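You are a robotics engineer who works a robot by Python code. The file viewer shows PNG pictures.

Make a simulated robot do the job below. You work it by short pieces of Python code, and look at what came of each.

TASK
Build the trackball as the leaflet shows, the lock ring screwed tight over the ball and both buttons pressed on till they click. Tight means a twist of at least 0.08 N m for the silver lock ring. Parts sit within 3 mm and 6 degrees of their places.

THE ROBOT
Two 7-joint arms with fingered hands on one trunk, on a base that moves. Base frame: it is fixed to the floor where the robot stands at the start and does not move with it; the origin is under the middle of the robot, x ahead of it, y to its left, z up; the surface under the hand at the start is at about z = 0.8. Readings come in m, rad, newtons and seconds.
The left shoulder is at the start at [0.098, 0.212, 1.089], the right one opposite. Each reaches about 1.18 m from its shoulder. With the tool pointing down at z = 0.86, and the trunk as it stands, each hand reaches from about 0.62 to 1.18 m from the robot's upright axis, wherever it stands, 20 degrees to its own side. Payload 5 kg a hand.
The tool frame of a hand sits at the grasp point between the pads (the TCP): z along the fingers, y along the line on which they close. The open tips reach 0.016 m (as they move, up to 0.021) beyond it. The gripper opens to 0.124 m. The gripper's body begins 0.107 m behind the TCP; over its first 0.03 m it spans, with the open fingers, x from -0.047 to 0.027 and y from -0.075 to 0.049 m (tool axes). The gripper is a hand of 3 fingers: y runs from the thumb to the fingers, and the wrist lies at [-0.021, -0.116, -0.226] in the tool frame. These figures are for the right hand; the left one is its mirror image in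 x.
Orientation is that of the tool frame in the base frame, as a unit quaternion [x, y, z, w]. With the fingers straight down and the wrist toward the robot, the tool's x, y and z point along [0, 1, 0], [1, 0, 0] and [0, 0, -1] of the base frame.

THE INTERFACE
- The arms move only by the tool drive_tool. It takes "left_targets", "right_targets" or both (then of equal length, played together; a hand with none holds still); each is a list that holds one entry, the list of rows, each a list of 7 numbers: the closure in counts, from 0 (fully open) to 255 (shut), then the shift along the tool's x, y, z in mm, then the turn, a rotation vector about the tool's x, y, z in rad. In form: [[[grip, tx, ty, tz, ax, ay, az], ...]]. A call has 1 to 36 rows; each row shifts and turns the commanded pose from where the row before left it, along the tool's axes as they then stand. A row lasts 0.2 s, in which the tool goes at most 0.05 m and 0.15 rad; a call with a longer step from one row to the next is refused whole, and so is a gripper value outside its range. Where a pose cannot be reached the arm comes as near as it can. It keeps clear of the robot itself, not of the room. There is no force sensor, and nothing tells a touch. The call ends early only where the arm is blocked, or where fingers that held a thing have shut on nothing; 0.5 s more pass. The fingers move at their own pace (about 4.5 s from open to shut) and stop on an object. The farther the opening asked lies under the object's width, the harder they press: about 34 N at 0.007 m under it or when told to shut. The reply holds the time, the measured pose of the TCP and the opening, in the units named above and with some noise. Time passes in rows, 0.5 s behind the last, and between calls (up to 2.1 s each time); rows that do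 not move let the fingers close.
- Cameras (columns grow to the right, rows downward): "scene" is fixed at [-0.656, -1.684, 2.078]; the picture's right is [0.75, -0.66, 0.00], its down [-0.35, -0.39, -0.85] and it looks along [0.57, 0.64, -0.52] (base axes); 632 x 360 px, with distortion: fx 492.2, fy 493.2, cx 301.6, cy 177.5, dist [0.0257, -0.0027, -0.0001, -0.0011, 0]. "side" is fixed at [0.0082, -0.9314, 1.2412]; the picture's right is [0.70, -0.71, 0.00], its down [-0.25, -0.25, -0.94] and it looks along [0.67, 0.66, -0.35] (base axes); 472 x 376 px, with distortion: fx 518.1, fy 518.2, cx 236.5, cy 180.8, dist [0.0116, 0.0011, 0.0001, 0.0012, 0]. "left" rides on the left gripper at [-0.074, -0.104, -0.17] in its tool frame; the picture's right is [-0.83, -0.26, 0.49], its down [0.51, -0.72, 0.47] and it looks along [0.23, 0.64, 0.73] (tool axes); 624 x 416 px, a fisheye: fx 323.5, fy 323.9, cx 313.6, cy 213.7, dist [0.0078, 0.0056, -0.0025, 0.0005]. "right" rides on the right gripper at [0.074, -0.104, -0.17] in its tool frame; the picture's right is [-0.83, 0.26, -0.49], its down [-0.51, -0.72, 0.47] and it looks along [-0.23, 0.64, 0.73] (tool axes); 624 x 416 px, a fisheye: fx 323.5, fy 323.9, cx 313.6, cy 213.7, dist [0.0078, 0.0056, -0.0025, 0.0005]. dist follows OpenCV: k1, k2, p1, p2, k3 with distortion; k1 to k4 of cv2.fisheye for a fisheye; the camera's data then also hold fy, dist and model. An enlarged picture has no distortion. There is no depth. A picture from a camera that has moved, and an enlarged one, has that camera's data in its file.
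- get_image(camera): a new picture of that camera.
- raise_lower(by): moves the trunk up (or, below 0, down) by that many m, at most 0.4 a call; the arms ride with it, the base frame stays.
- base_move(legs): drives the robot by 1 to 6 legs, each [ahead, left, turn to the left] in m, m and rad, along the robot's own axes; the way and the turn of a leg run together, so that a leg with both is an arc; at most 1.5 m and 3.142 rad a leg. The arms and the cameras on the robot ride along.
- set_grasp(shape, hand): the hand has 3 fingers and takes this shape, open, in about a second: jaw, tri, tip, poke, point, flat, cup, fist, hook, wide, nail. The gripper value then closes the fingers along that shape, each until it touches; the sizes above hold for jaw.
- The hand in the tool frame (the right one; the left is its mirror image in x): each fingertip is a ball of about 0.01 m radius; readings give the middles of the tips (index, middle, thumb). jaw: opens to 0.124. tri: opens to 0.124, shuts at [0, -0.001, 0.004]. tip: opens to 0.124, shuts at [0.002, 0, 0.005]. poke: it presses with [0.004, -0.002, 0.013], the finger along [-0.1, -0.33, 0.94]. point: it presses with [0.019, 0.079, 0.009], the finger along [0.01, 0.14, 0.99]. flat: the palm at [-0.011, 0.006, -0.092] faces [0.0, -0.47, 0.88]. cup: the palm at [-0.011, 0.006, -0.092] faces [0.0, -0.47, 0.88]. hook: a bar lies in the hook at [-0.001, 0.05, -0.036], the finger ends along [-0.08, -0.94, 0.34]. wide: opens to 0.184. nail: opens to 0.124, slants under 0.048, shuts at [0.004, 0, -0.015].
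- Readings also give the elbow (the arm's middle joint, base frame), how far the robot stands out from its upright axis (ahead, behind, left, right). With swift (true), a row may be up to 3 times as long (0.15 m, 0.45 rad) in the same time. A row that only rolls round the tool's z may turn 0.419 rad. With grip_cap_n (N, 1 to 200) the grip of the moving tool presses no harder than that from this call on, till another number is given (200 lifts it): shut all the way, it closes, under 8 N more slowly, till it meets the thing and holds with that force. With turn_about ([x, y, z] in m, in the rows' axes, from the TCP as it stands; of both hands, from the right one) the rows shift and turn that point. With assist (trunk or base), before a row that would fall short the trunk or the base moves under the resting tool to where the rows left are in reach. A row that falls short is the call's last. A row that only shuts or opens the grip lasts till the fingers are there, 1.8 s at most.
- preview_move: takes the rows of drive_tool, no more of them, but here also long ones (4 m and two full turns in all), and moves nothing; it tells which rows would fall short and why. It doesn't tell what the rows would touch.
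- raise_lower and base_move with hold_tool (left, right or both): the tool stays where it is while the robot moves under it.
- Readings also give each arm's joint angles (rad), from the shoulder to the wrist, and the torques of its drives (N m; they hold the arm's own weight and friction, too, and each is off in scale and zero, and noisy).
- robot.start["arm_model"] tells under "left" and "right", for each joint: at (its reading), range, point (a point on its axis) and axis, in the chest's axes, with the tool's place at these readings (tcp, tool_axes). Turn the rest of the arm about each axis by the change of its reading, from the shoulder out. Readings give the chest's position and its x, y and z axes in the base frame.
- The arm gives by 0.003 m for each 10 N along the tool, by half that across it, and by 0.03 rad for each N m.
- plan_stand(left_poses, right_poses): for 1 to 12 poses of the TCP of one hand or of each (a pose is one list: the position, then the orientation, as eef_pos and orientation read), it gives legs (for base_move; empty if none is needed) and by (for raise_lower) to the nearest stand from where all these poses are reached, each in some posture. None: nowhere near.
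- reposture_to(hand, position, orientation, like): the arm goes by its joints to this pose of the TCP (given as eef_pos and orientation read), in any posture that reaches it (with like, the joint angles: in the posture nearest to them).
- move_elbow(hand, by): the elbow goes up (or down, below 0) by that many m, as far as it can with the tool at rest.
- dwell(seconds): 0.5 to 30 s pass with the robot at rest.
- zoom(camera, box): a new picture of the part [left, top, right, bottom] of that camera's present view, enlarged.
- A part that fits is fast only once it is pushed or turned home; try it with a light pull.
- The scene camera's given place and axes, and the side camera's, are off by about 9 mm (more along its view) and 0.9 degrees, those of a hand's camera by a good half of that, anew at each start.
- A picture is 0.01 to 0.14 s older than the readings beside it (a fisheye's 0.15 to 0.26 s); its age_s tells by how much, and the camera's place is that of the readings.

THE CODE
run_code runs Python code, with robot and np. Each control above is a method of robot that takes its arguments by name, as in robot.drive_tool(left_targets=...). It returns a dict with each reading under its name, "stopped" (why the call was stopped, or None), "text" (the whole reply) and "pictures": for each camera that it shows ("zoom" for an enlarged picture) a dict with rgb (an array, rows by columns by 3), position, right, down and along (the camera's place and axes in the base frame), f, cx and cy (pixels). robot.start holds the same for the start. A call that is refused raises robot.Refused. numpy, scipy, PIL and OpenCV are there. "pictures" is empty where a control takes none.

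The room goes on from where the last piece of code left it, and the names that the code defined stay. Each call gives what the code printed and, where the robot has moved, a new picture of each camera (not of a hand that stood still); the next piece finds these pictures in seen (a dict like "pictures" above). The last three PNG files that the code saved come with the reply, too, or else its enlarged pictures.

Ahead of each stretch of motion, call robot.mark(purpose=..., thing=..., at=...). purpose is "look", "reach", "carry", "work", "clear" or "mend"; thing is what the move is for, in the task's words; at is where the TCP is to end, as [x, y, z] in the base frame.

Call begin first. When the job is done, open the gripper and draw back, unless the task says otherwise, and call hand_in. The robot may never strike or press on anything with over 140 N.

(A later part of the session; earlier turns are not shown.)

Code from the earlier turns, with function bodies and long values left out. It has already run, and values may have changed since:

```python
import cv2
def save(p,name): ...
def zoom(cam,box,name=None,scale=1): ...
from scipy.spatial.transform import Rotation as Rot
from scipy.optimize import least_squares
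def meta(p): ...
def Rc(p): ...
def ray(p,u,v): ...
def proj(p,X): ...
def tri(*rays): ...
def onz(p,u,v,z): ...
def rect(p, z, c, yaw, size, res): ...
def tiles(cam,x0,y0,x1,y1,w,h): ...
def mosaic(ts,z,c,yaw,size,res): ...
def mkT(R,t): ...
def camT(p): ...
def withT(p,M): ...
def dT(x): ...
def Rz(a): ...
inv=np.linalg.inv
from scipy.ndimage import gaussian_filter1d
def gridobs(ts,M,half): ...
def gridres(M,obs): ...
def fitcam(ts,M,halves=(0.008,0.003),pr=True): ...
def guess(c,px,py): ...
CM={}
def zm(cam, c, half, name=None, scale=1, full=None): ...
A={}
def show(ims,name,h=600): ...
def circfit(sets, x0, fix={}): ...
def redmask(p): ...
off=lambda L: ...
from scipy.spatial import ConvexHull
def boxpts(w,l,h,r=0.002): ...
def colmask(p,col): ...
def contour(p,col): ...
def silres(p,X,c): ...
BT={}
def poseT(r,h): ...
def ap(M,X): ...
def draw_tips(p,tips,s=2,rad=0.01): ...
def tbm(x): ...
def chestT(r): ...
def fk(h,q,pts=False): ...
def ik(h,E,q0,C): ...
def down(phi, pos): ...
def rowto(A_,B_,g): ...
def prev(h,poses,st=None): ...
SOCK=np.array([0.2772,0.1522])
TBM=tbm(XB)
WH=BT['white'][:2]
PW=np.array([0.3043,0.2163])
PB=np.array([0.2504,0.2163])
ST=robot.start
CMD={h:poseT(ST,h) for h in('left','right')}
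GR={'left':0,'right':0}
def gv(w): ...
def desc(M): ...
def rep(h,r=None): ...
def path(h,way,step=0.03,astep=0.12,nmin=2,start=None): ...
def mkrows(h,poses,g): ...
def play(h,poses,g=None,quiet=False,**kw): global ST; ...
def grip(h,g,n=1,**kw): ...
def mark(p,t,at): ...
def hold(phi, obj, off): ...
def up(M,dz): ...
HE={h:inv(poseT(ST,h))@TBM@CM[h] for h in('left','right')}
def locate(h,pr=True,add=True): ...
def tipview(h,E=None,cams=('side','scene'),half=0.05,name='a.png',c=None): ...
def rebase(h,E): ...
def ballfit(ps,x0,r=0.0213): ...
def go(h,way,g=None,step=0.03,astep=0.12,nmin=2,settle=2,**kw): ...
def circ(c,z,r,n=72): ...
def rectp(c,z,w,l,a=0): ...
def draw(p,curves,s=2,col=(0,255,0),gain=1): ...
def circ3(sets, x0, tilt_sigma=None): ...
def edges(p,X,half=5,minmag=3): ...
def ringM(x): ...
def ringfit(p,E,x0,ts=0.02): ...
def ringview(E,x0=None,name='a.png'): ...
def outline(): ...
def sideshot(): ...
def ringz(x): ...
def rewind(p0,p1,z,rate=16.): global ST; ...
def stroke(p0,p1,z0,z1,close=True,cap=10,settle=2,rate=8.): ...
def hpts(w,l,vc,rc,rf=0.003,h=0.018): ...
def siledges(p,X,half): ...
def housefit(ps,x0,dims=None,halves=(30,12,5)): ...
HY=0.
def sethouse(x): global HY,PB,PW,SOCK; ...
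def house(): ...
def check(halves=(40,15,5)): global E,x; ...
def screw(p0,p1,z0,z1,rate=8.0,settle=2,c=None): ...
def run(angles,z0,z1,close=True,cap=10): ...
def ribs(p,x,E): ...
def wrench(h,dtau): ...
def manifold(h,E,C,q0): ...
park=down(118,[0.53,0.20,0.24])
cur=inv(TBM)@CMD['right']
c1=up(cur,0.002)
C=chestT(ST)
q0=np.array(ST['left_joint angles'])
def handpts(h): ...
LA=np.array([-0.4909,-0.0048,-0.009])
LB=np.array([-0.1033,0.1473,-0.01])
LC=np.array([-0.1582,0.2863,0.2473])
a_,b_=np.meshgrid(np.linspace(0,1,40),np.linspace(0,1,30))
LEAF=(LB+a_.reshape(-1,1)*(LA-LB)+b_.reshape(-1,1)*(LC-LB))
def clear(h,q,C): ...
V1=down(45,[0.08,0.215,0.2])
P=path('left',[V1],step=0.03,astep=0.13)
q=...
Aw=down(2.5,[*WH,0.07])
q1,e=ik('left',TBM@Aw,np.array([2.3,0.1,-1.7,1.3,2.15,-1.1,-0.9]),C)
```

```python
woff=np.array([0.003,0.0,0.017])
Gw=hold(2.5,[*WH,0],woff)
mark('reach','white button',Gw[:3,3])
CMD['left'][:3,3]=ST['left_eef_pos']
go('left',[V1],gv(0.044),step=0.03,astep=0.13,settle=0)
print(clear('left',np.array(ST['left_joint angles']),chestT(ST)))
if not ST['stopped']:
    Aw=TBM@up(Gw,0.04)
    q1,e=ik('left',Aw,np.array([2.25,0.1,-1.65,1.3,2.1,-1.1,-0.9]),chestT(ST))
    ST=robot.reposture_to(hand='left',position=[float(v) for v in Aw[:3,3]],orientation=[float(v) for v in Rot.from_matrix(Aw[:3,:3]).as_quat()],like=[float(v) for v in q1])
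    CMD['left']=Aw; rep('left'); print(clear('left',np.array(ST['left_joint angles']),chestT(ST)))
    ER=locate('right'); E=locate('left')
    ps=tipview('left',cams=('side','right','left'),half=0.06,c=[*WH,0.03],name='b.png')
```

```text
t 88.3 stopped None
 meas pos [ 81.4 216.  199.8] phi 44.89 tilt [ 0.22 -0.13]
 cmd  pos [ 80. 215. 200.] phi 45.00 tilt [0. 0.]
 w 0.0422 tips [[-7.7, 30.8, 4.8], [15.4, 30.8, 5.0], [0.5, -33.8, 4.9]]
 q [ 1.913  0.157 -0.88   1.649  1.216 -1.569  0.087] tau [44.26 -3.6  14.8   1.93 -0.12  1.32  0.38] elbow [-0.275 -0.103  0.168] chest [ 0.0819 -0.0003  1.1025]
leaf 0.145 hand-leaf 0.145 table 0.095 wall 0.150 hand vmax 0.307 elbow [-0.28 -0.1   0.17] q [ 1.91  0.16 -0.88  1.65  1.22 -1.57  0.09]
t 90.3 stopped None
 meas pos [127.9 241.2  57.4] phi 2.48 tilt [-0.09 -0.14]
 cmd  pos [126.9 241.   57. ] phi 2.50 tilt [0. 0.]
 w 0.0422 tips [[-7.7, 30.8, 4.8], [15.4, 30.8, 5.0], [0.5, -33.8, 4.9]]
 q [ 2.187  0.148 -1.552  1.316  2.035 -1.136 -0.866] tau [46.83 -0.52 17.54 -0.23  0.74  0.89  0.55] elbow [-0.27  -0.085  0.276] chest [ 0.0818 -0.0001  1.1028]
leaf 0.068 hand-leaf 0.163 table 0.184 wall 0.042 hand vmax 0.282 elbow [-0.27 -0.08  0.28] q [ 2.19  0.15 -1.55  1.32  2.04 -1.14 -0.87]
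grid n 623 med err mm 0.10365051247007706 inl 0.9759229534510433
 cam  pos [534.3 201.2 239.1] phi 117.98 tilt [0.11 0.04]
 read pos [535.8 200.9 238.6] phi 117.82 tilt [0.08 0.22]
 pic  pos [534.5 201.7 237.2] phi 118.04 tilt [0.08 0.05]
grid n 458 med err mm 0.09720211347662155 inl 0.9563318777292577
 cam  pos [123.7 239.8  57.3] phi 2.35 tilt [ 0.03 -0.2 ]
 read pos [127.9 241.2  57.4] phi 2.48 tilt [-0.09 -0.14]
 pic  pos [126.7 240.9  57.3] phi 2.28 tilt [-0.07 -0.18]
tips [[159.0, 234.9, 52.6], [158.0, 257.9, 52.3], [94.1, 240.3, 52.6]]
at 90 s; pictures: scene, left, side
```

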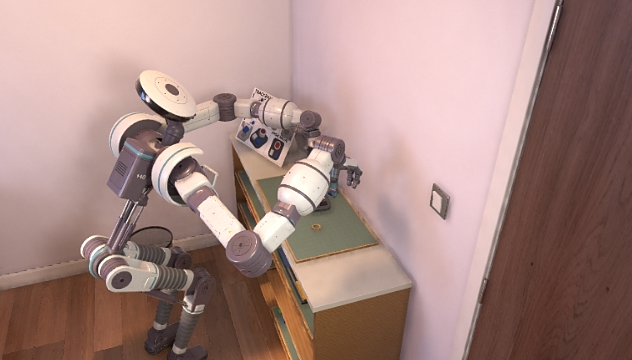

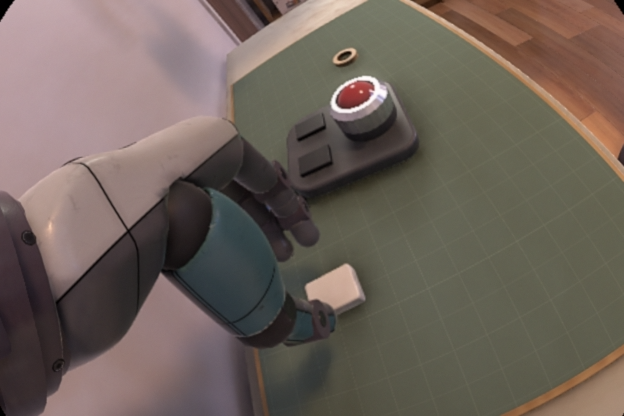

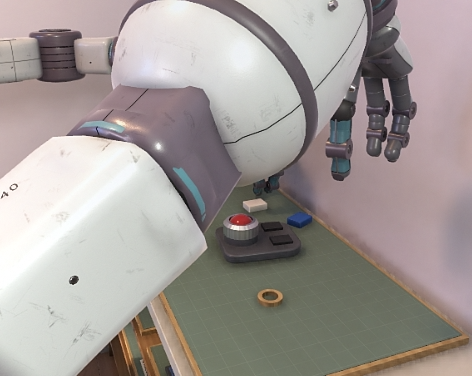

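View /workdir/runs/start0/b.png

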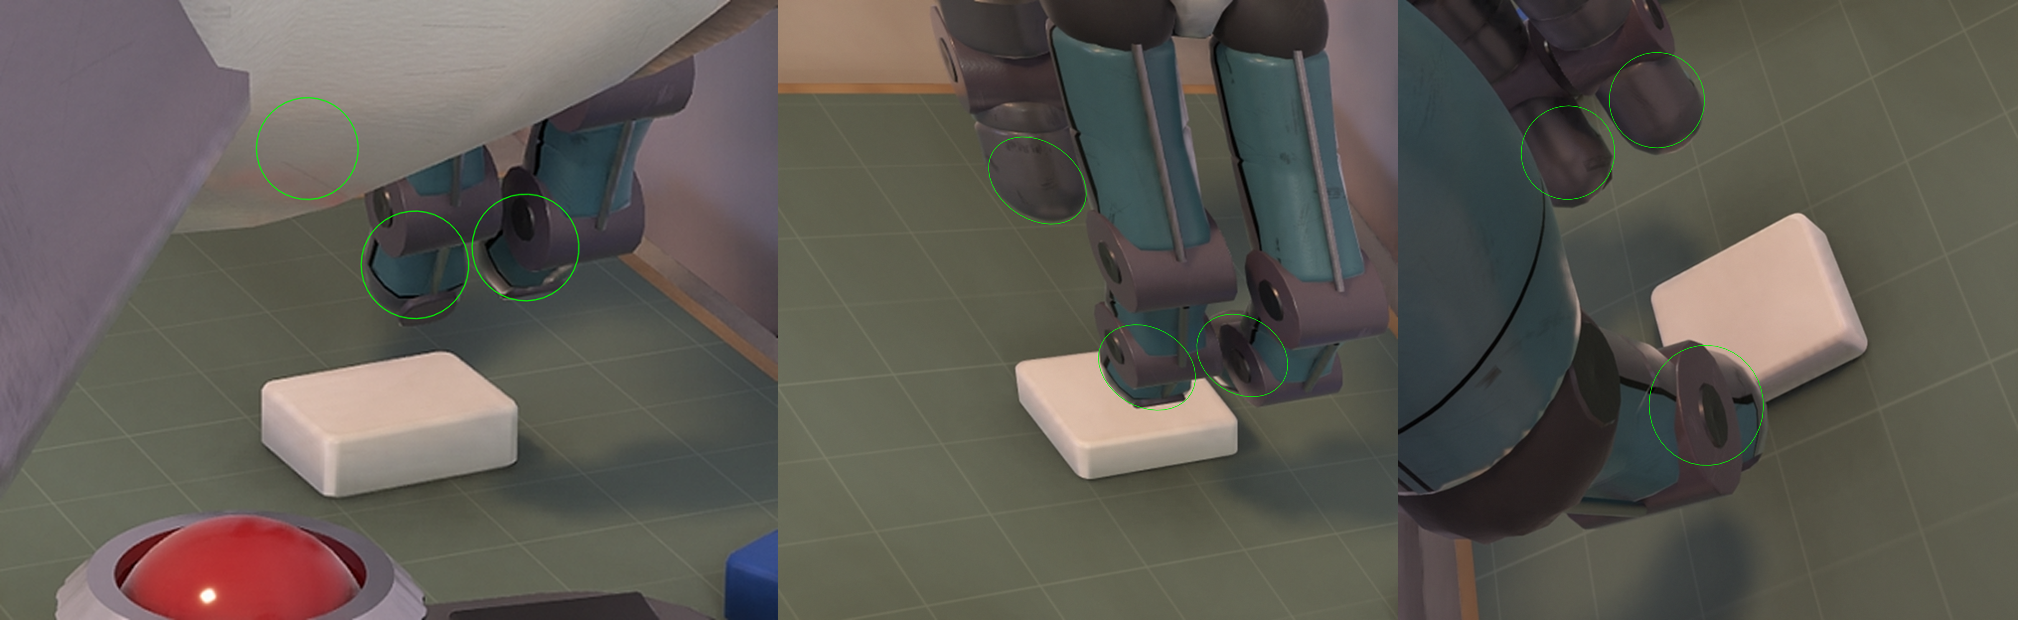

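```python
Gw=hold(2.5,[*WH,0],[0.0025,-0.0005,0.0162])
go('left',[up(Gw,0.02),Gw],None,step=0.016,settle=2)
E=locate('left')
ps=tipview('left',cams=('side','left'),half=0.04,c=[*WH,0.015],name='b.png')
show([draw(ps[0],[],gain=1.5)],'a.png',900)
```

```text
t 91.9 stopped None
 meas pos [128.1 242.5  15.7] phi 2.48 tilt [-0.11 -0.03]
 cmd  pos [127.4 241.6  16.2] phi 2.50 tilt [0. 0.]
 w 0.0421 tips [[-7.7, 30.8, 4.8], [15.4, 30.8, 5.0], [0.5, -33.8, 4.9]]
 q [ 2.143  0.145 -1.576  1.309  2.011 -1.101 -0.887] tau [45.96 -1.73 17.75 -2.25  0.44  0.5   0.35] elbow [-0.271 -0.085  0.253] chest [0.0816 0.0001 1.1027]
grid n 328 med err mm 0.0976192621986241 inl 0.9573170731707317
 cam  pos [124.9 240.7  16.6] phi 2.37 tilt [-0.04 -0.09]
 read pos [128.1 242.5  15.7] phi 2.48 tilt [-0.11 -0.03]
 pic  pos [128.5 241.2  15.6] phi 2.29 tilt [-0.13 -0.25]
tips [[159.2, 236.2, 10.8], [158.2, 259.2, 10.6], [94.3, 241.6, 10.9]]
at 92 s; pictures: scene, left, side, b.png, a.png
```

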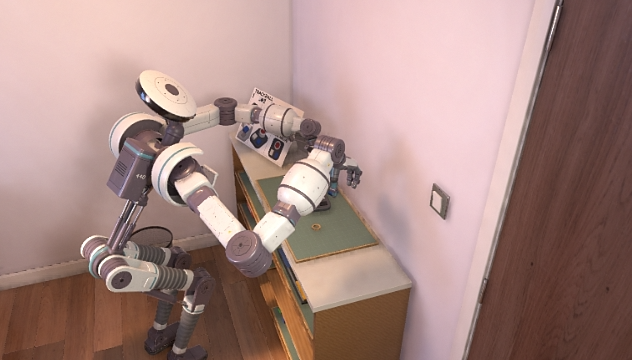

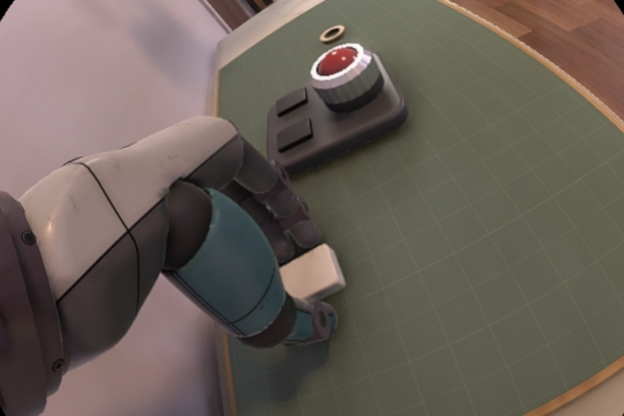

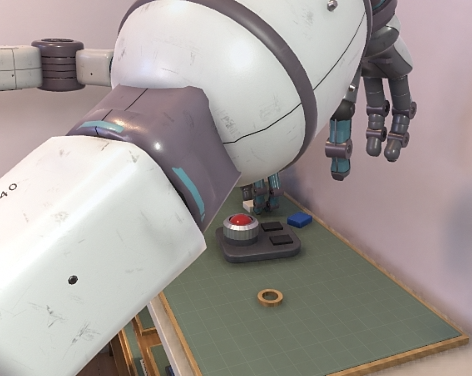

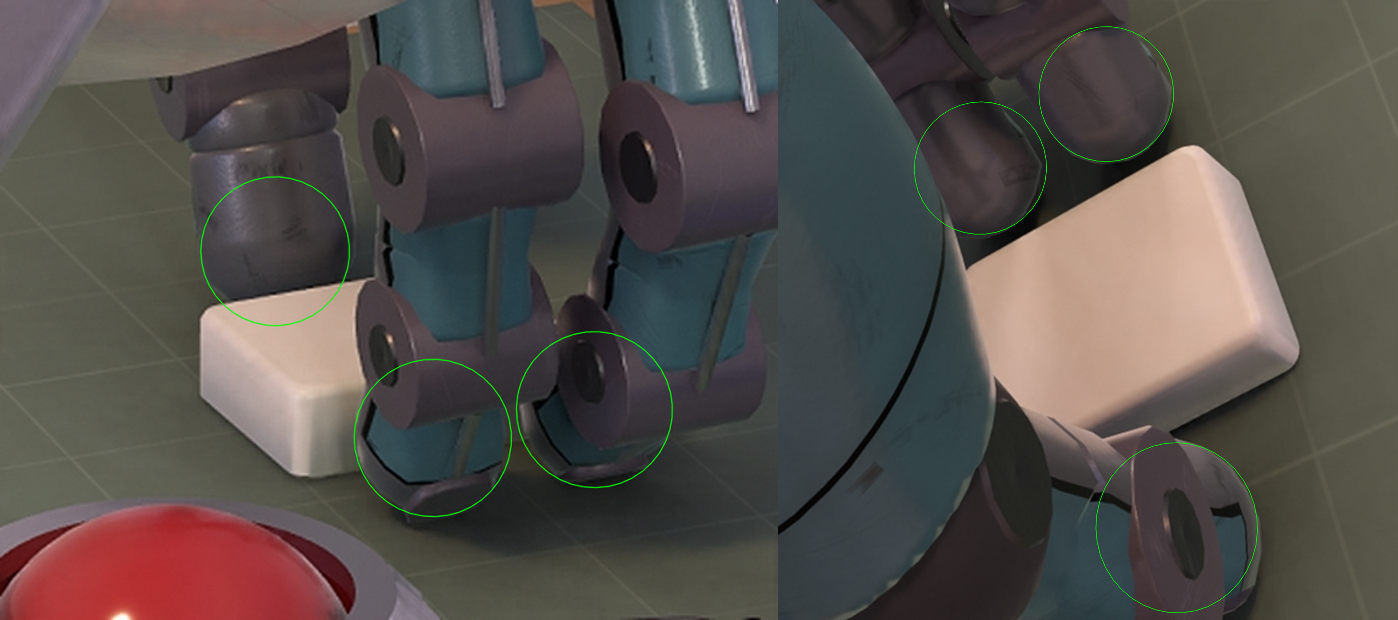

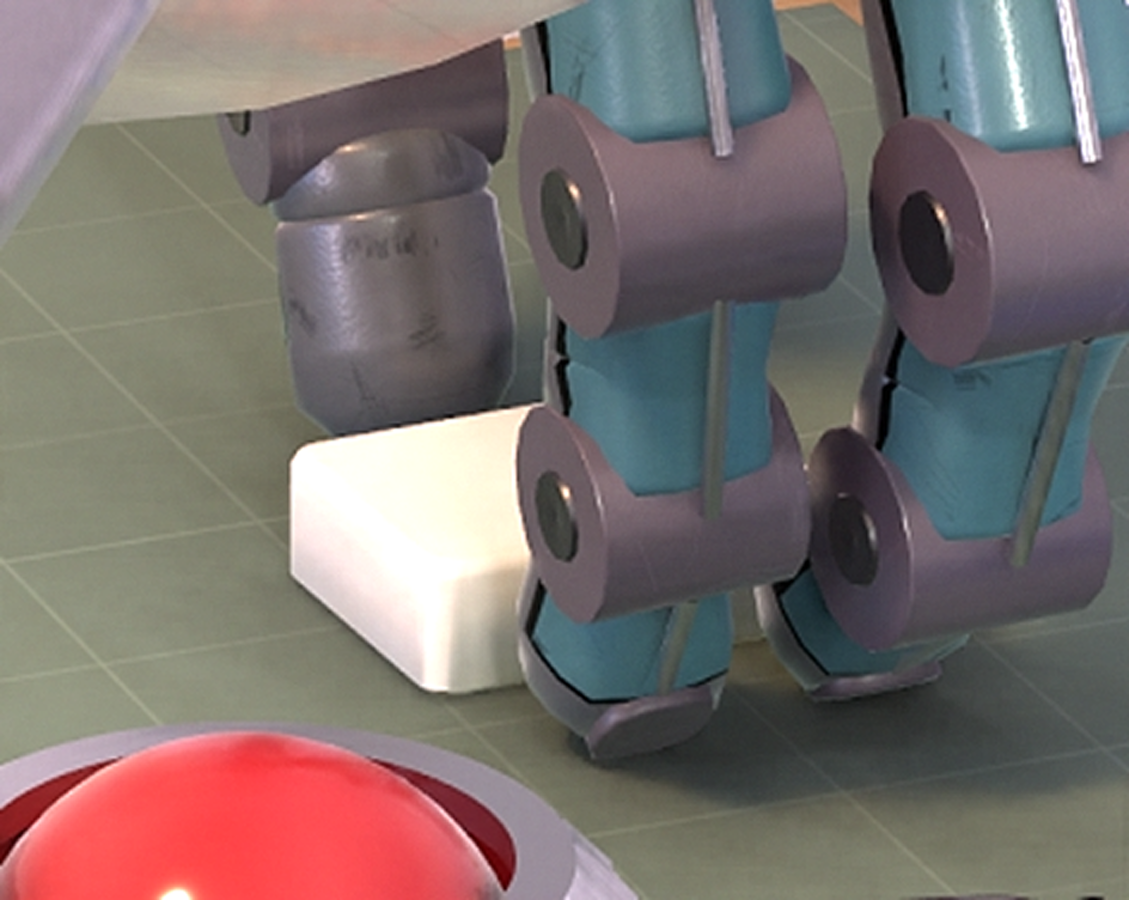

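```python
E2=E.copy(); E2[:3,3]=[0.1278,0.2417,0.0160]; HE['left']=inv(E2)@CM['left']; E=E2
grip('left',gv(0.020),n=2,grip_cap_n=12)
E=locate('left'); ER=locate('right')
ps=[zm(c,[*WH,0.012],0.04) for c in('side','right','left')]
show([draw(p,[],gain=1.3) for p in ps],'b.png',600)
pp=[zm(c,[*(PW+PB)/2,0.02],0.055 if c!='side' else 0.04) for c in('side','right','left')]
show([draw(pp[0],[],gain=1.8)],'a.png',752); show([draw(p,[],gain=1.8) for p in pp[1:]],'c.png',936)
```

```text
t 93.1 stopped None
 meas pos [128.2 242.6  15.4] phi 2.48 tilt [-0.09 -0.14]
 cmd  pos [127.4 241.6  16.2] phi 2.50 tilt [0. 0.]
 w 0.0286 tips [[-8.3, 22.1, 5.3], [15.2, 22.2, 4.3], [-0.5, -25.2, 2.7]]
 q [ 2.143  0.145 -1.576  1.309  2.009 -1.101 -0.887] tau [46.07 -0.82 17.11 -0.35  0.67  0.64  0.15] elbow [-0.271 -0.085  0.253] chest [0.0816 0.0001 1.1027]
grid n 328 med err mm 0.09954990238387335 inl 0.9512195121951219
 cam  pos [128.1 241.7  15.7] phi 2.38 tilt [-0.09 -0.11]
 read pos [128.2 242.6  15.4] phi 2.48 tilt [-0.09 -0.14]
 pic  pos [128.6 241.2  15.3] phi 2.30 tilt [-0.15 -0.28]
grid n 603 med err mm 0.10168808259497508 inl 0.9800995024875622
 cam  pos [534.7 201.2 239.3] phi 117.98 tilt [0.07 0.04]
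 read pos [535.7 200.6 238.8] phi 117.82 tilt [0.08 0.22]
 pic  pos [534.4 201.4 237.3] phi 118.04 tilt [0.08 0.05]
at 93 s; pictures: scene, left, side, b.png, a.png, c.png
```

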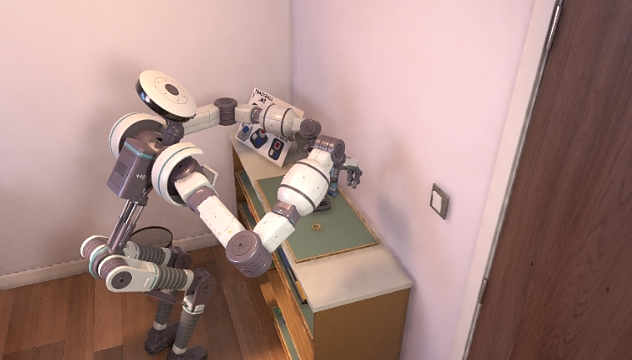

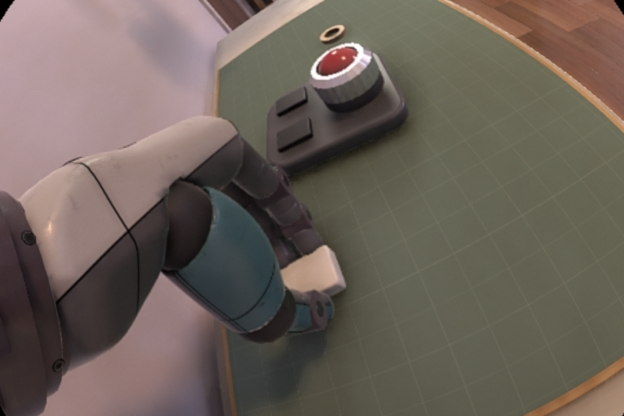

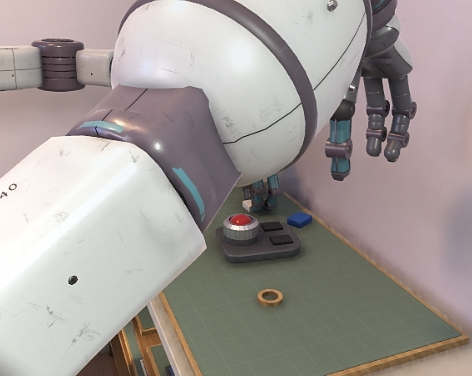

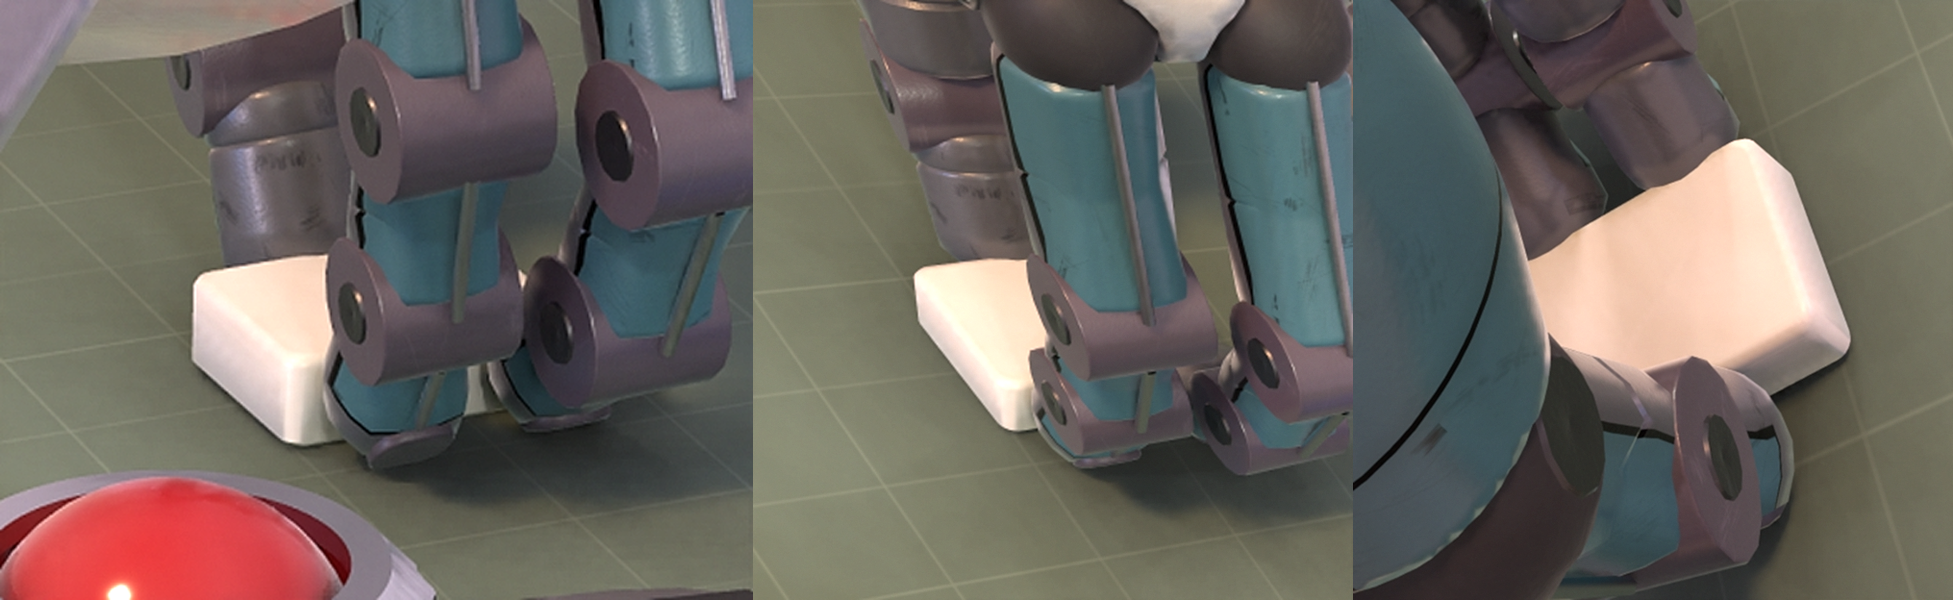

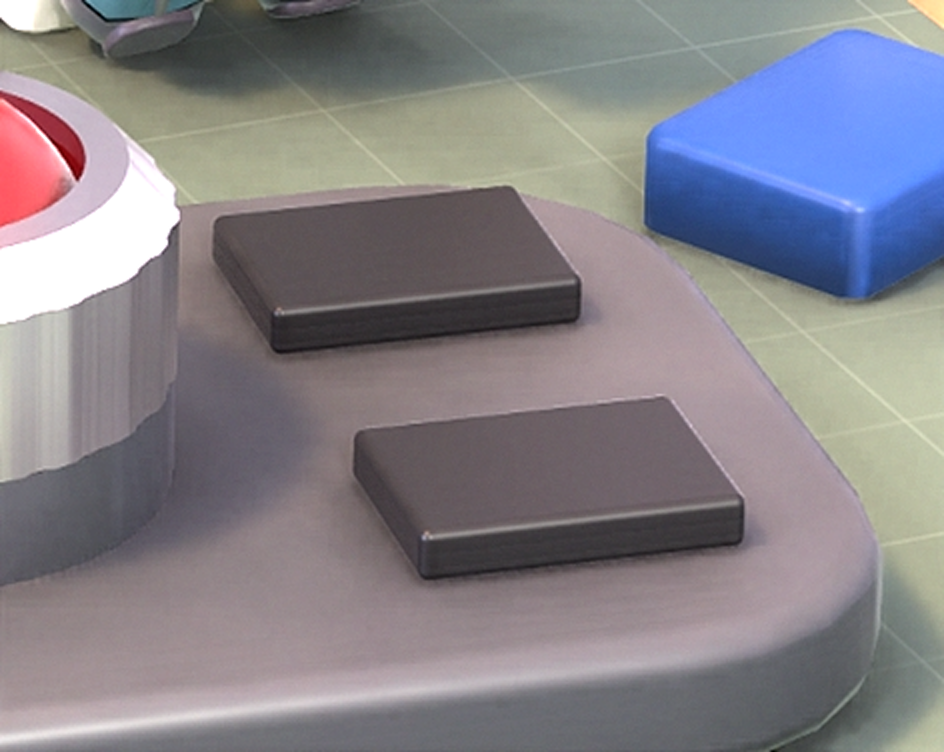

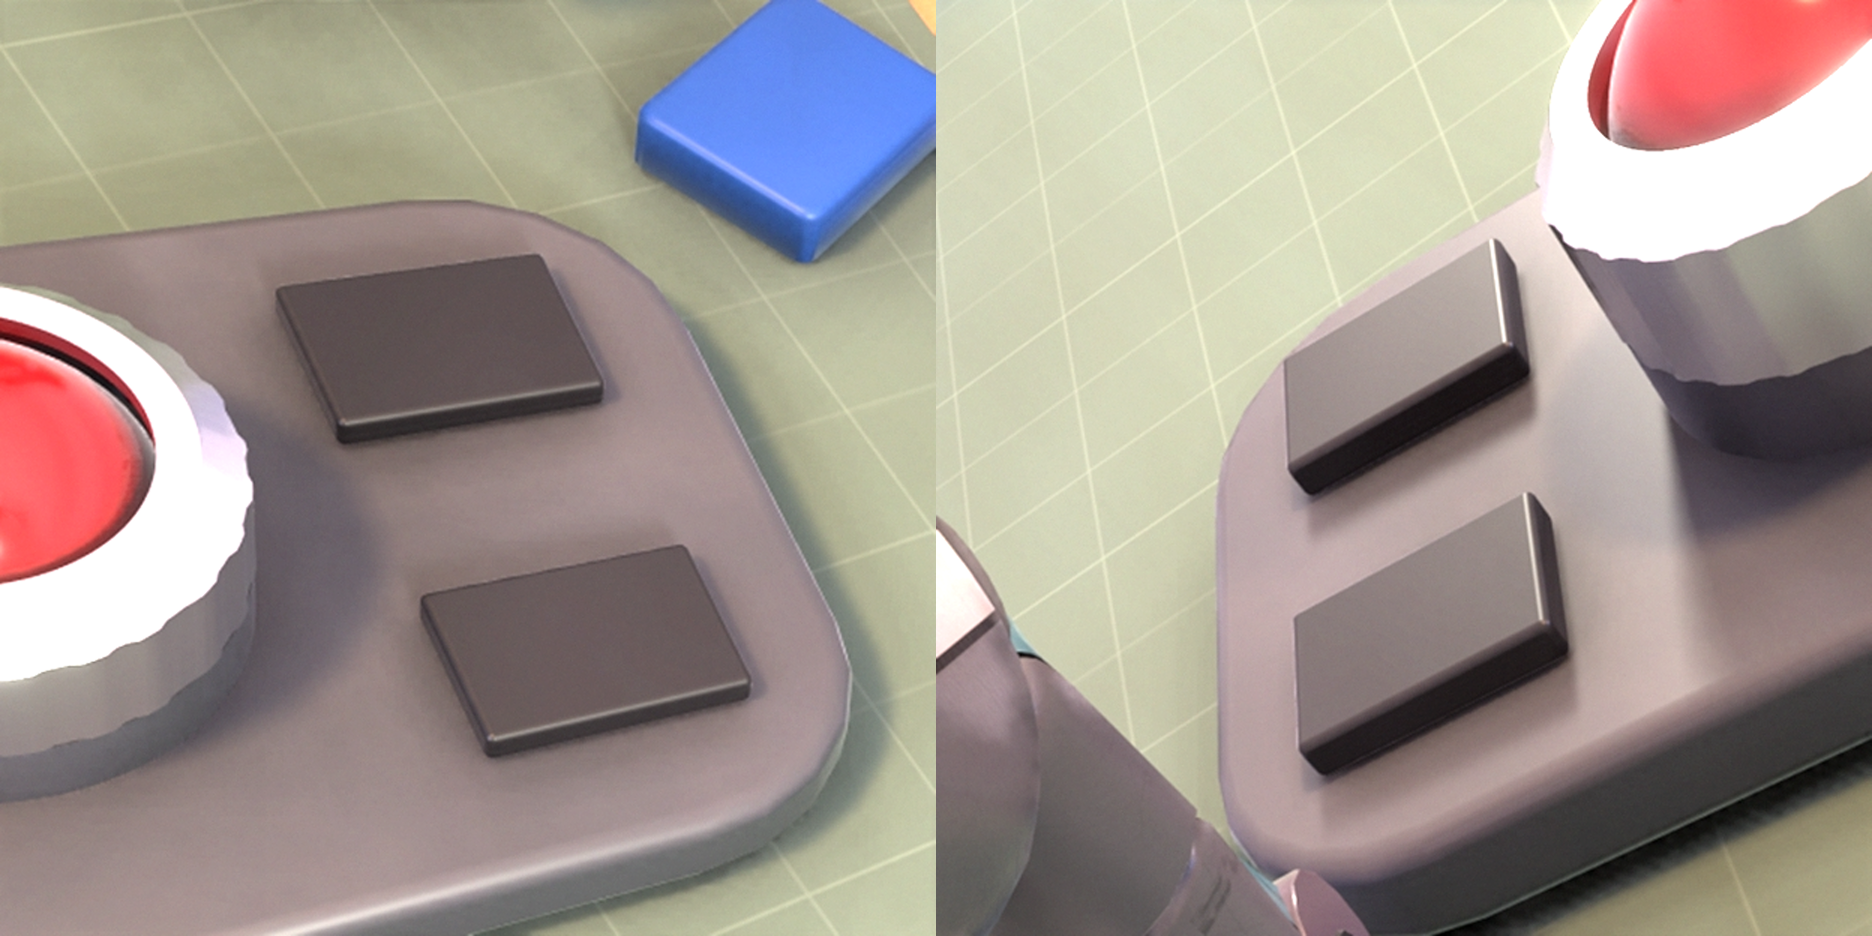

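```python
def hulledges(p,X,half,minmag=1.2):
    uv=proj(p,X); V=uv[ConvexHull(uv).vertices]; H,W=p['rgb'].shape[:2]; im=cv2.GaussianBlur(p['rgb'].astype(np.float32),(0,0),0.8); s=np.arange(-half,half+.01,0.25); out=[]
    for a,b in zip(V,np.roll(V,-1,0)):
        L=np.linalg.norm(b-a); t=(b-a)/L; n=np.array([t[1],-t[0]])
        for k in np.arange(3,L-2,5):
            P=(a+t*k+np.outer(s,n)).astype(np.float32)
            if P.min()<1 or P[:,0].max()>W-2 or P[:,1].max()>H-2: continue
            g=gaussian_filter1d(cv2.remap(im,P[None,:,0],P[None,:,1],cv2.INTER_CUBIC)[0].mean(1),3,order=1)*4
            i=g.argmax()
            if 1<i<len(s)-2 and g[i]>minmag: out.append(P[i])
    return np.array(out).reshape(-1,2)
PD=[0.025,0.035,0.0052,0.054]
def postfit(pp,free=False,which=(-1,1)):
    global PW,PB,HY,SOCK,PD
    def mod(x,s):
        w,l,hh,d=x[3:7] if free else PD
        return (boxpts(w,l,hh,0.0008)+[s*d/2,0,0])@Rz(x[2]).T+[x[0],x[1],0.0181]
    x=np.array([*(PW+PB)/2,HY]+(list(PD) if free else []))
    for half in(12,6,3):
        cs=[(p,s,hulledges(p,mod(x,s),half)) for p in pp for s in which]
        r=least_squares(lambda x:np.concatenate([silres(p,mod(x,s),c) for p,s,c in cs if len(c)]),x,x_scale=0.01,loss='cauchy',f_scale=0.2); x=r.x
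    if free: PD=list(x[3:7])
    HY=x[2]; R=Rz(HY)[:2,:2]; PW=x[:2]+R@[PD[3]/2,0]; PB=x[:2]-R@[PD[3]/2,0]; SOCK=x[:2]-R@[0,0.0641]
    print('posts W',(PW*1e3).round(2),'B',(PB*1e3).round(2),'yaw',np.degrees(HY).round(2),'dims',np.round(PD,4),'sock',(SOCK*1e3).round(1),len(r.fun),np.median(abs(r.fun)).round(3))
postfit(pp,True)
BP=boxpts(0.031,0.041,0.013)
def btnmask(p,col):
    im=cv2.GaussianBlur(p['rgb'],(0,0),0.8).astype(float)
    if col=='blue': m=(im[...,2]-im[...,0]>14)&(im[...,2]>1.25*im[...,1])
    else: m=(im[...,0]>138)&(im[...,1]>118)&(im[...,2]>112)
    return cv2.morphologyEx(m.astype(np.uint8),cv2.MORPH_OPEN,np.ones((3,3)))
def btnfit(ps,col,M0):
    cs=[]
    for p in ps:
        uv=proj(p,ap(M0,BP)); reg=np.zeros(p['rgb'].shape[:2],np.uint8); cv2.fillConvexPoly(reg,cv2.convexHull(uv.astype(np.int32)),1)
        m=btnmask(p,col); n,lab=cv2.connectedComponents(m); keep=np.zeros_like(m)
        for i in range(1,n):
            a=lab==i
            if a.sum()>150 and reg[a].mean()>0.5: keep|=a.astype(np.uint8)
        c=cv2.findContours(keep,cv2.RETR_EXTERNAL,cv2.CHAIN_APPROX_NONE)[0]
        if len(c): cs.append((p,np.concatenate(c)[::3,0].astype(float)))
    def f(x,sc):
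        X=ap(M0@dT(x),BP); e=np.concatenate([silres(p,X,c) for p,c in cs])+0.08
        return np.r_[np.where(e>0,0.6*np.sqrt(np.log1p((e/0.6)**2)),-sc*np.sqrt((e/sc)**2/(1+(e/sc)**2))),x[3:]*5]
    x=np.zeros(6)
    for sc in(1.2,0.6,0.3): r=least_squares(f,x,x_scale=[.001]*3+[.05]*3,args=(sc,),diff_step=None); x=r.x
    M=M0@dT(x); print(col,'at',(M[:3,3]*1e3).round(2),'yaw,tiltv,tiltu',Rot.from_matrix(M[:3,:3]).as_euler('ZYX',degrees=True).round(2),'inl',(abs(r.fun)<0.2).sum(),'/',len(r.fun)); return M
def btnshow(ps,M,name='a.png',extra=[]):
    ims=[]
    for p in ps:
        X=ap(M,BP); v=ConvexHull(proj(p,X)).vertices; ims.append(draw(p,[X[np.r_[v,v[0]]]]+extra,gain=1.4))
    show(ims,name,600)
Mw=btnfit(ps,'white',mkT(Rz(np.radians(2.5)),[*WH,0])); btnshow(ps,Mw,'b.png')
Bw=inv(E)@Mw
```

```text
posts W [311.06 212.42] B [257.61 220.11] yaw -8.19 dims [0.0247 0.0348 0.0056 0.054 ] sock [275.2 152.8] 600 0.059
white at [126.45 243.47   2.46] yaw,tiltv,tiltu [ 1.77 -1.52  3.64] inl 170 / 614
at 93 s; pictures: b.png
```

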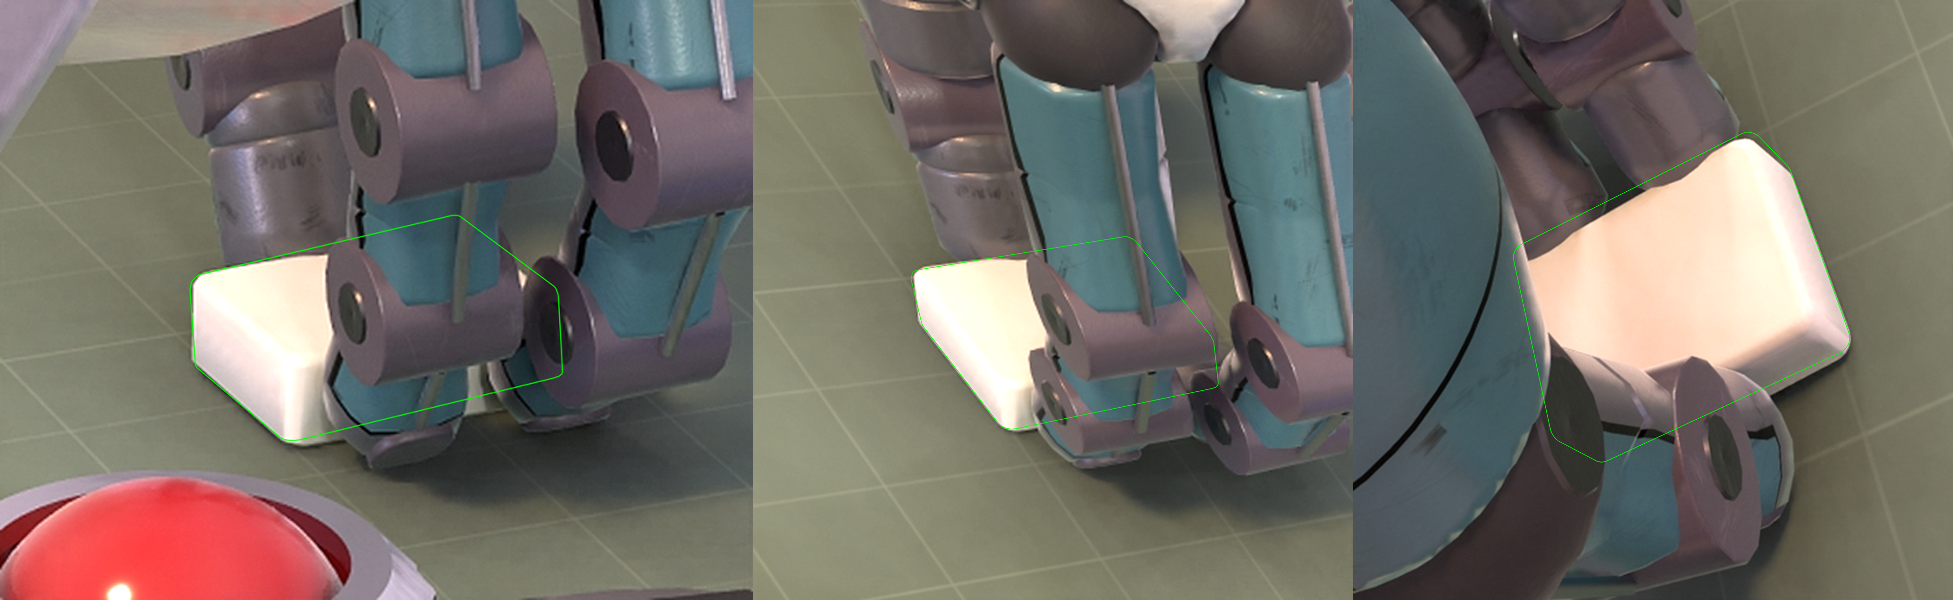

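```python
def boxpts2(w,l,h,r,rt):
    P=[]
    for sx in(-1,1):
        for sy in(-1,1):
            for a in np.linspace(0,np.pi/2,5):
                c=np.array([sx*(w/2-r),sy*(l/2-r)]);d=np.array([sx*np.cos(a),sy*np.sin(a)])
                P.append([*(c+r*d),0])
                for b in np.linspace(0,np.pi/2,4): P.append([*(c+(r-rt+rt*np.cos(b))*d),h-rt+rt*np.sin(b)])
    return np.array(P)
def btnedges(p,X,col,half):
    uv=proj(p,X); V=uv[ConvexHull(uv).vertices]; H,W=p['rgb'].shape[:2]; im=cv2.GaussianBlur(p['rgb'].astype(np.float32),(0,0),0.7)
    F=im.mean(2) if col=='white' else (im[...,2]-im[...,0])/(im.sum(2)+20)*250
    thr,mg=(105,5) if col=='white' else (28,3)
    half=half*p['f']/((X.mean(0)-p['position'])@p['along'])*1e-3
    s=np.arange(-half-4,half+4.01,0.25); out=[]
    for a,b in zip(V,np.roll(V,-1,0)):
        L=np.linalg.norm(b-a); t=(b-a)/L; n=np.array([t[1],-t[0]])
        for k in np.arange(1.5,L,3):
            P=(a+t*k+np.outer(s,n)).astype(np.float32)
            if P.min()<1 or P[:,0].max()>W-2 or P[:,1].max()>H-2: continue
            f=cv2.remap(F,P[None,:,0],P[None,:,1],cv2.INTER_CUBIC)[0]; g=-gaussian_filter1d(f,3,order=1)*4
            i=16+g[16:-16].argmax()
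            if g[i]>mg and g[i]>=max(g[i-1],g[i+1]) and f[i-14]>thr and f[i+14]<thr*1.15: out.append(P[i])
    return np.array(out).reshape(-1,2)
for col,cams in(('white',['side','right','left','scene']),('blue',['side','right','scene'])):
    xx=np.r_[BT[col][:3],0.031,0.041,0.013,0.003,0.0015]; mod=lambda x: boxpts2(*x[3:])@Rz(x[2]).T+[x[0],x[1],0]
    for half in(1,0.6):
        cs=[(A[col,c],btnedges(A[col,c],mod(xx),col,half)) for c in cams]
        r=least_squares(lambda x:np.concatenate([silres(p,mod(x),c) for p,c in cs]),xx,x_scale=0.01,loss='cauchy',f_scale=0.2); xx=r.x
    print(col,xx,np.degrees(xx[2]),len(r.fun),np.median(abs(r.fun))); BT[col]=xx
BP=boxpts2(*(BT['white'][3:]+BT['blue'][3:])/2)
def btnfit(ps,col,M0,halves=(2.5,1.2,0.7)):
    x=np.zeros(6)
    for half in halves:
        cs=[(p,btnedges(p,ap(M0@dT(x),BP),col,half)) for p in ps]
        f=lambda x: np.r_[np.concatenate([silres(p,ap(M0@dT(x),BP),c) for p,c in cs if len(c)]),x[3:]*5]
        r=least_squares(f,x,x_scale=[.001]*3+[.05]*3,loss='soft_l1' if half>2 else 'cauchy',f_scale=0.15); x=r.x
    M=M0@dT(x); print(col,'at',(M[:3,3]*1e3).round(2),'yaw,about v,about u',Rot.from_matrix(M[:3,:3]).as_euler('ZYX',degrees=True).round(2),'inl',(abs(r.fun)<0.2).sum(),'/',len(r.fun)); return M
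Mw=btnfit(ps,'white',mkT(Rz(np.radians(2.5)),[*WH,0])); btnshow(ps,Mw,'b.png')
Bw=inv(E)@Mw
```

```text
white [0.127  0.244  0.044  0.0314 0.0418 0.0122 0.0024 0.0001] 2.519181797627547 931 0.11301068996907294
blue [0.2233 0.2957 0.4631 0.0317 0.0411 0.0133 0.0022 0.0029] 26.532214620292287 535 0.08823525995649247
white at [125.67 243.66   0.55] yaw,about v,about u [ 2.88  0.48 -1.23] inl 309 / 378
at 93 s; pictures: b.png
```

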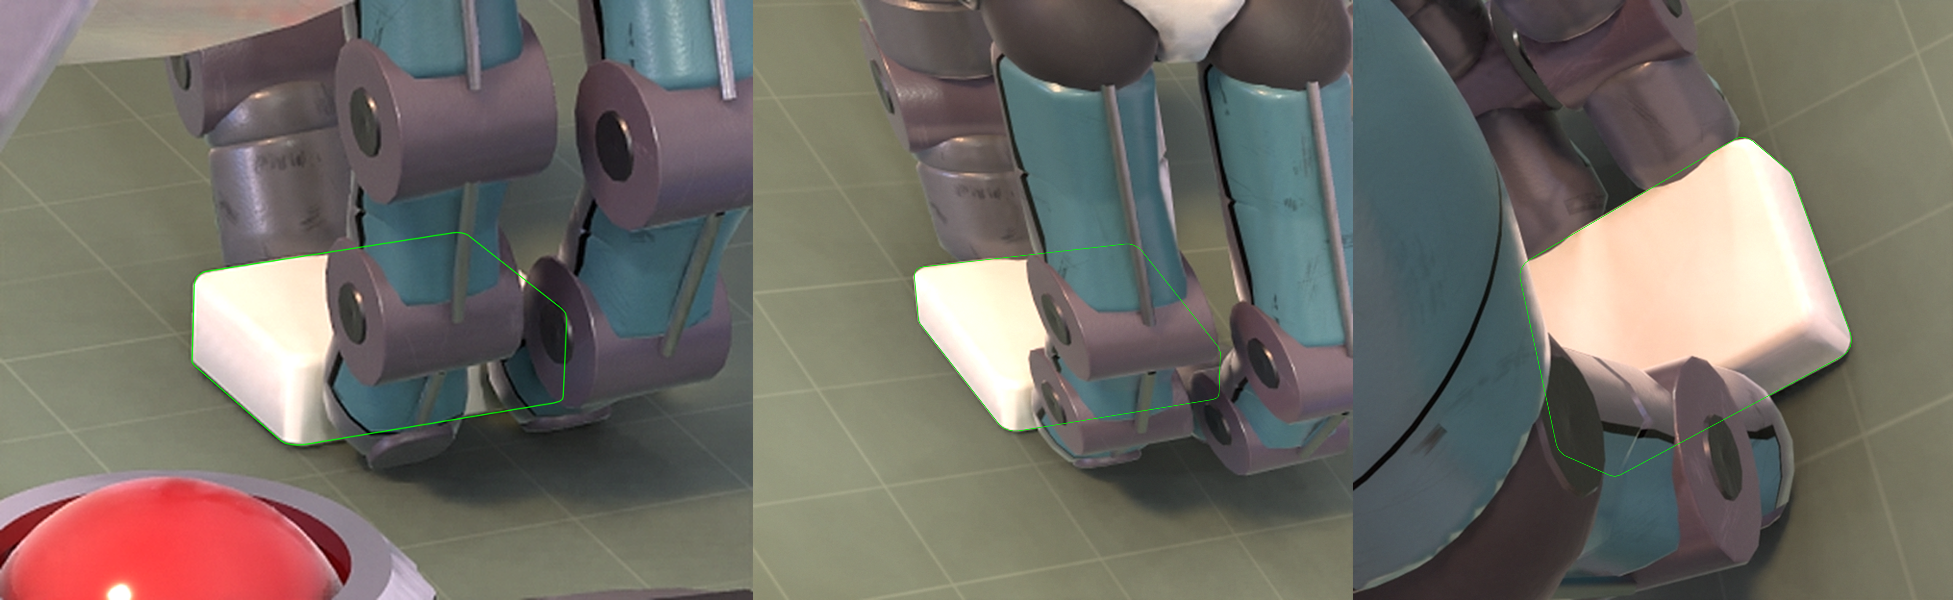

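```python
rebase('left',E)
woff=Bw[:3,3].copy(); print(woff)
Pw=hold(np.degrees(HY)-0.3,[*PW,0.0181],woff)
mark('carry','white button',Pw[:3,3])
cur=inv(TBM)@CMD['left']
go('left',[up(cur,0.03),hold(-4,[0.26,0.225,0.052],woff),up(Pw,0.011)],None,step=0.026,settle=3)
def look(col,B,name='b.png'):
    global E,ER,ps
    E=locate('left'); ER=locate('right',pr=False); M0=E@B
    ps=[zm(c,M0[:3,3]+[0,0,0.004],0.04) for c in('side','right','left')]
    M=btnfit(ps,col,M0); btnshow(ps,M,name,[rectp(PW if col=='white' else PB,0.0181,0.0247,0.0348,HY)]); print('in tool',((inv(E)@M)[:3,3]*1e3).round(2)); return M
Mw=look('white',Bw)
```

```text
[ 0.0021 -0.0023  0.0151]
t 96.0 stopped None
 meas pos [312.4 209.5  45.1] phi -8.23 tilt [ 0.24 -0.08]
 cmd  pos [313.  210.   44.2] phi -8.49 tilt [0. 0.]
 w 0.0285 tips [[-8.6, 22.2, 3.6], [15.2, 22.2, 4.3], [-0.5, -25.2, 2.7]]
 q [ 2.171 -0.145 -1.559  1.203  2.026 -1.127 -0.876] tau [42.91  0.7  17.12 -1.72  0.55  0.68  0.33] elbow [-0.136 -0.041  0.266] chest [ 0.0818 -0.0001  1.1025]
grid n 267 med err mm 0.10818151523853126 inl 0.9176029962546817
 cam  pos [311.9 209.2  45. ] phi -8.24 tilt [ 0.23 -0.06]
 read pos [312.4 209.5  45.1] phi -8.23 tilt [ 0.24 -0.08]
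 pic  pos [312.8 210.1  44. ] phi -8.28 tilt [ 0.16 -0.23]
white at [309.94 211.66  30.18] yaw,about v,about u [-8.13 -0.04 -0.38] inl 319 / 409
in tool [ 2.19 -2.32 14.77]
at 96 s; pictures: scene, left, side, b.png
```

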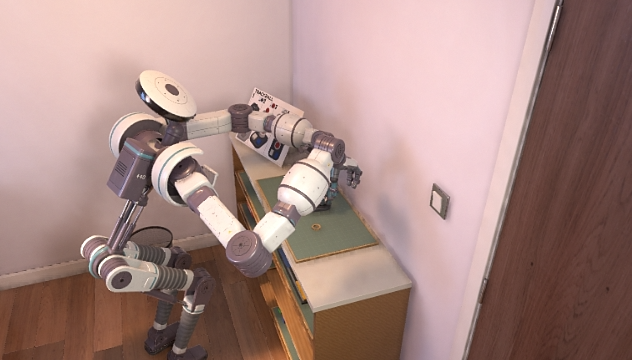

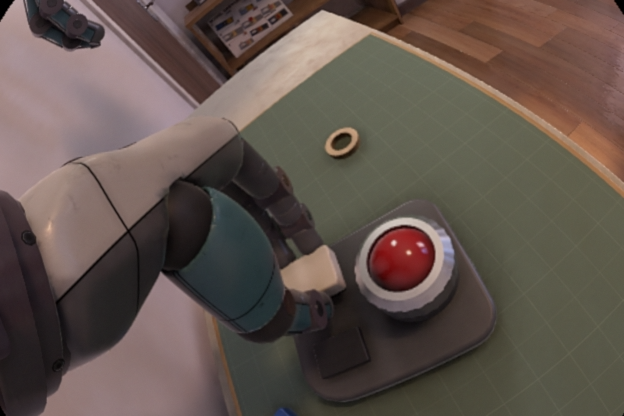

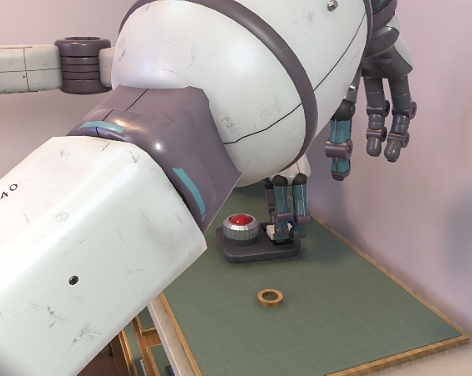

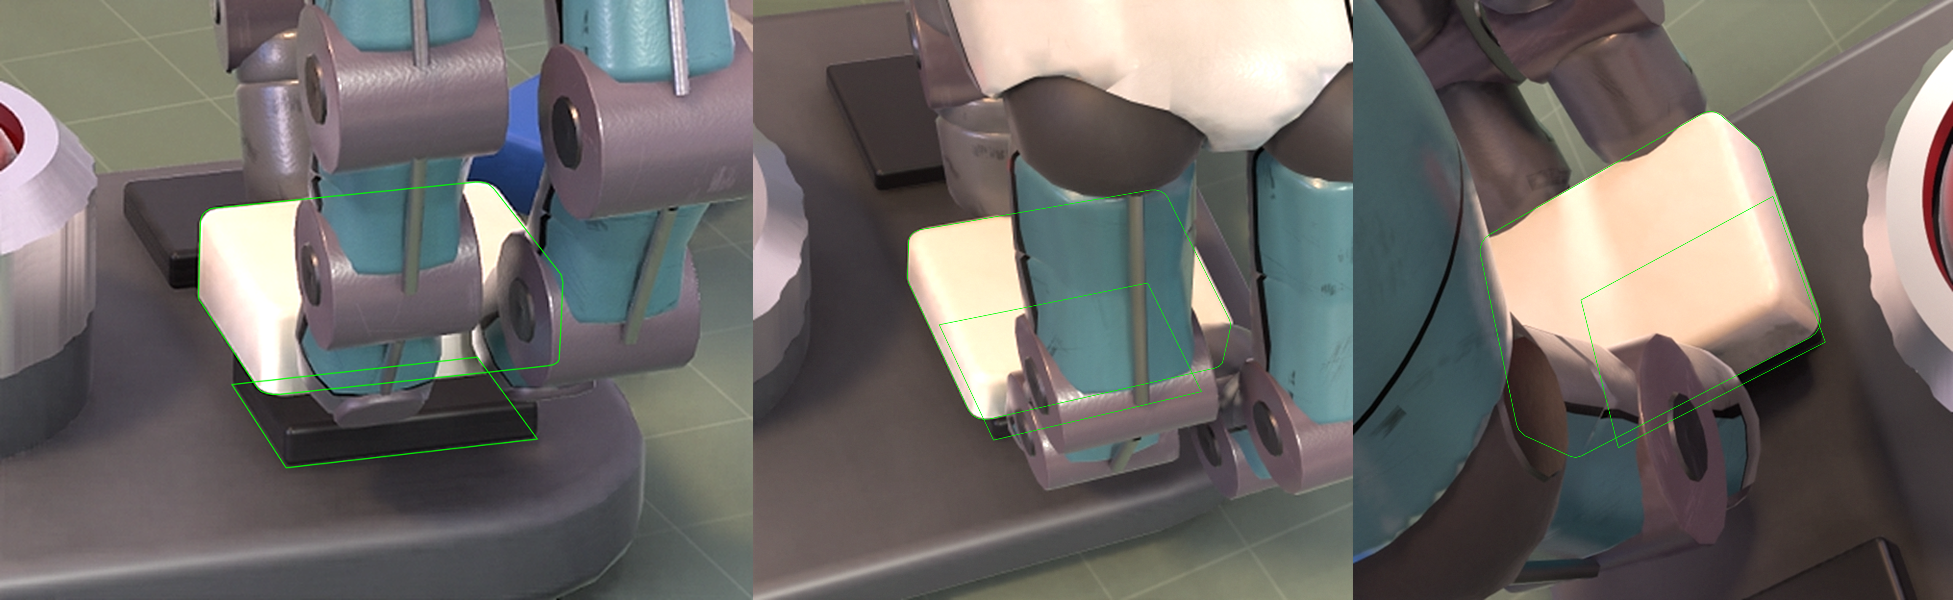

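```python
def shift(d,n=3,settle=2,g=None,dyaw=0,**kw):
    cur=inv(TBM)@CMD['left']; P=[]
    for i in range(1,n+1):
        M=cur.copy(); M[:3,3]+=np.array(d)*[min(1,2*i/n),min(1,2*i/n),i/n]; M[:3,:3]=Rz(np.radians(dyaw)*min(1,2*i/n))@M[:3,:3]; P.append(M)
    play('left',P+[P[-1]]*settle,g,**kw)
Bw=inv(E)@Mw
shift(np.array([*PW,0.0245])-Mw[:3,3])
Mw=look('white',Bw); print(PW-Mw[:2,3])
```

```text
t 97.1 stopped None
 meas pos [312.6 211.   39.3] phi -8.23 tilt [ 0.24 -0.08]
 cmd  pos [314.1 210.8  38.5] phi -8.49 tilt [0. 0.]
 w 0.0285 tips [[-8.6, 22.2, 3.6], [15.2, 22.2, 4.3], [-0.5, -25.2, 2.7]]
 q [ 2.164 -0.147 -1.56   1.196  2.021 -1.126 -0.881] tau [44.41 -1.62 17.15 -1.57  0.93  0.67  0.31] elbow [-0.135 -0.04   0.265] chest [0.0818 0.     1.1025]
grid n 271 med err mm 0.11113847253972631 inl 0.915129151291513
 cam  pos [312.8 210.2  39.5] phi -8.25 tilt [ 0.25 -0.06]
 read pos [312.6 211.   39.3] phi -8.23 tilt [ 0.24 -0.08]
 pic  pos [313.  210.2  39. ] phi -8.31 tilt [ 0.18 -0.16]
white at [310.88 212.7   24.88] yaw,about v,about u [-7.91  0.37 -0.28] inl 315 / 418
in tool [ 2.18 -2.36 14.6 ]
[ 0.0002 -0.0003]
at 97 s; pictures: scene, left, side, b.png
```

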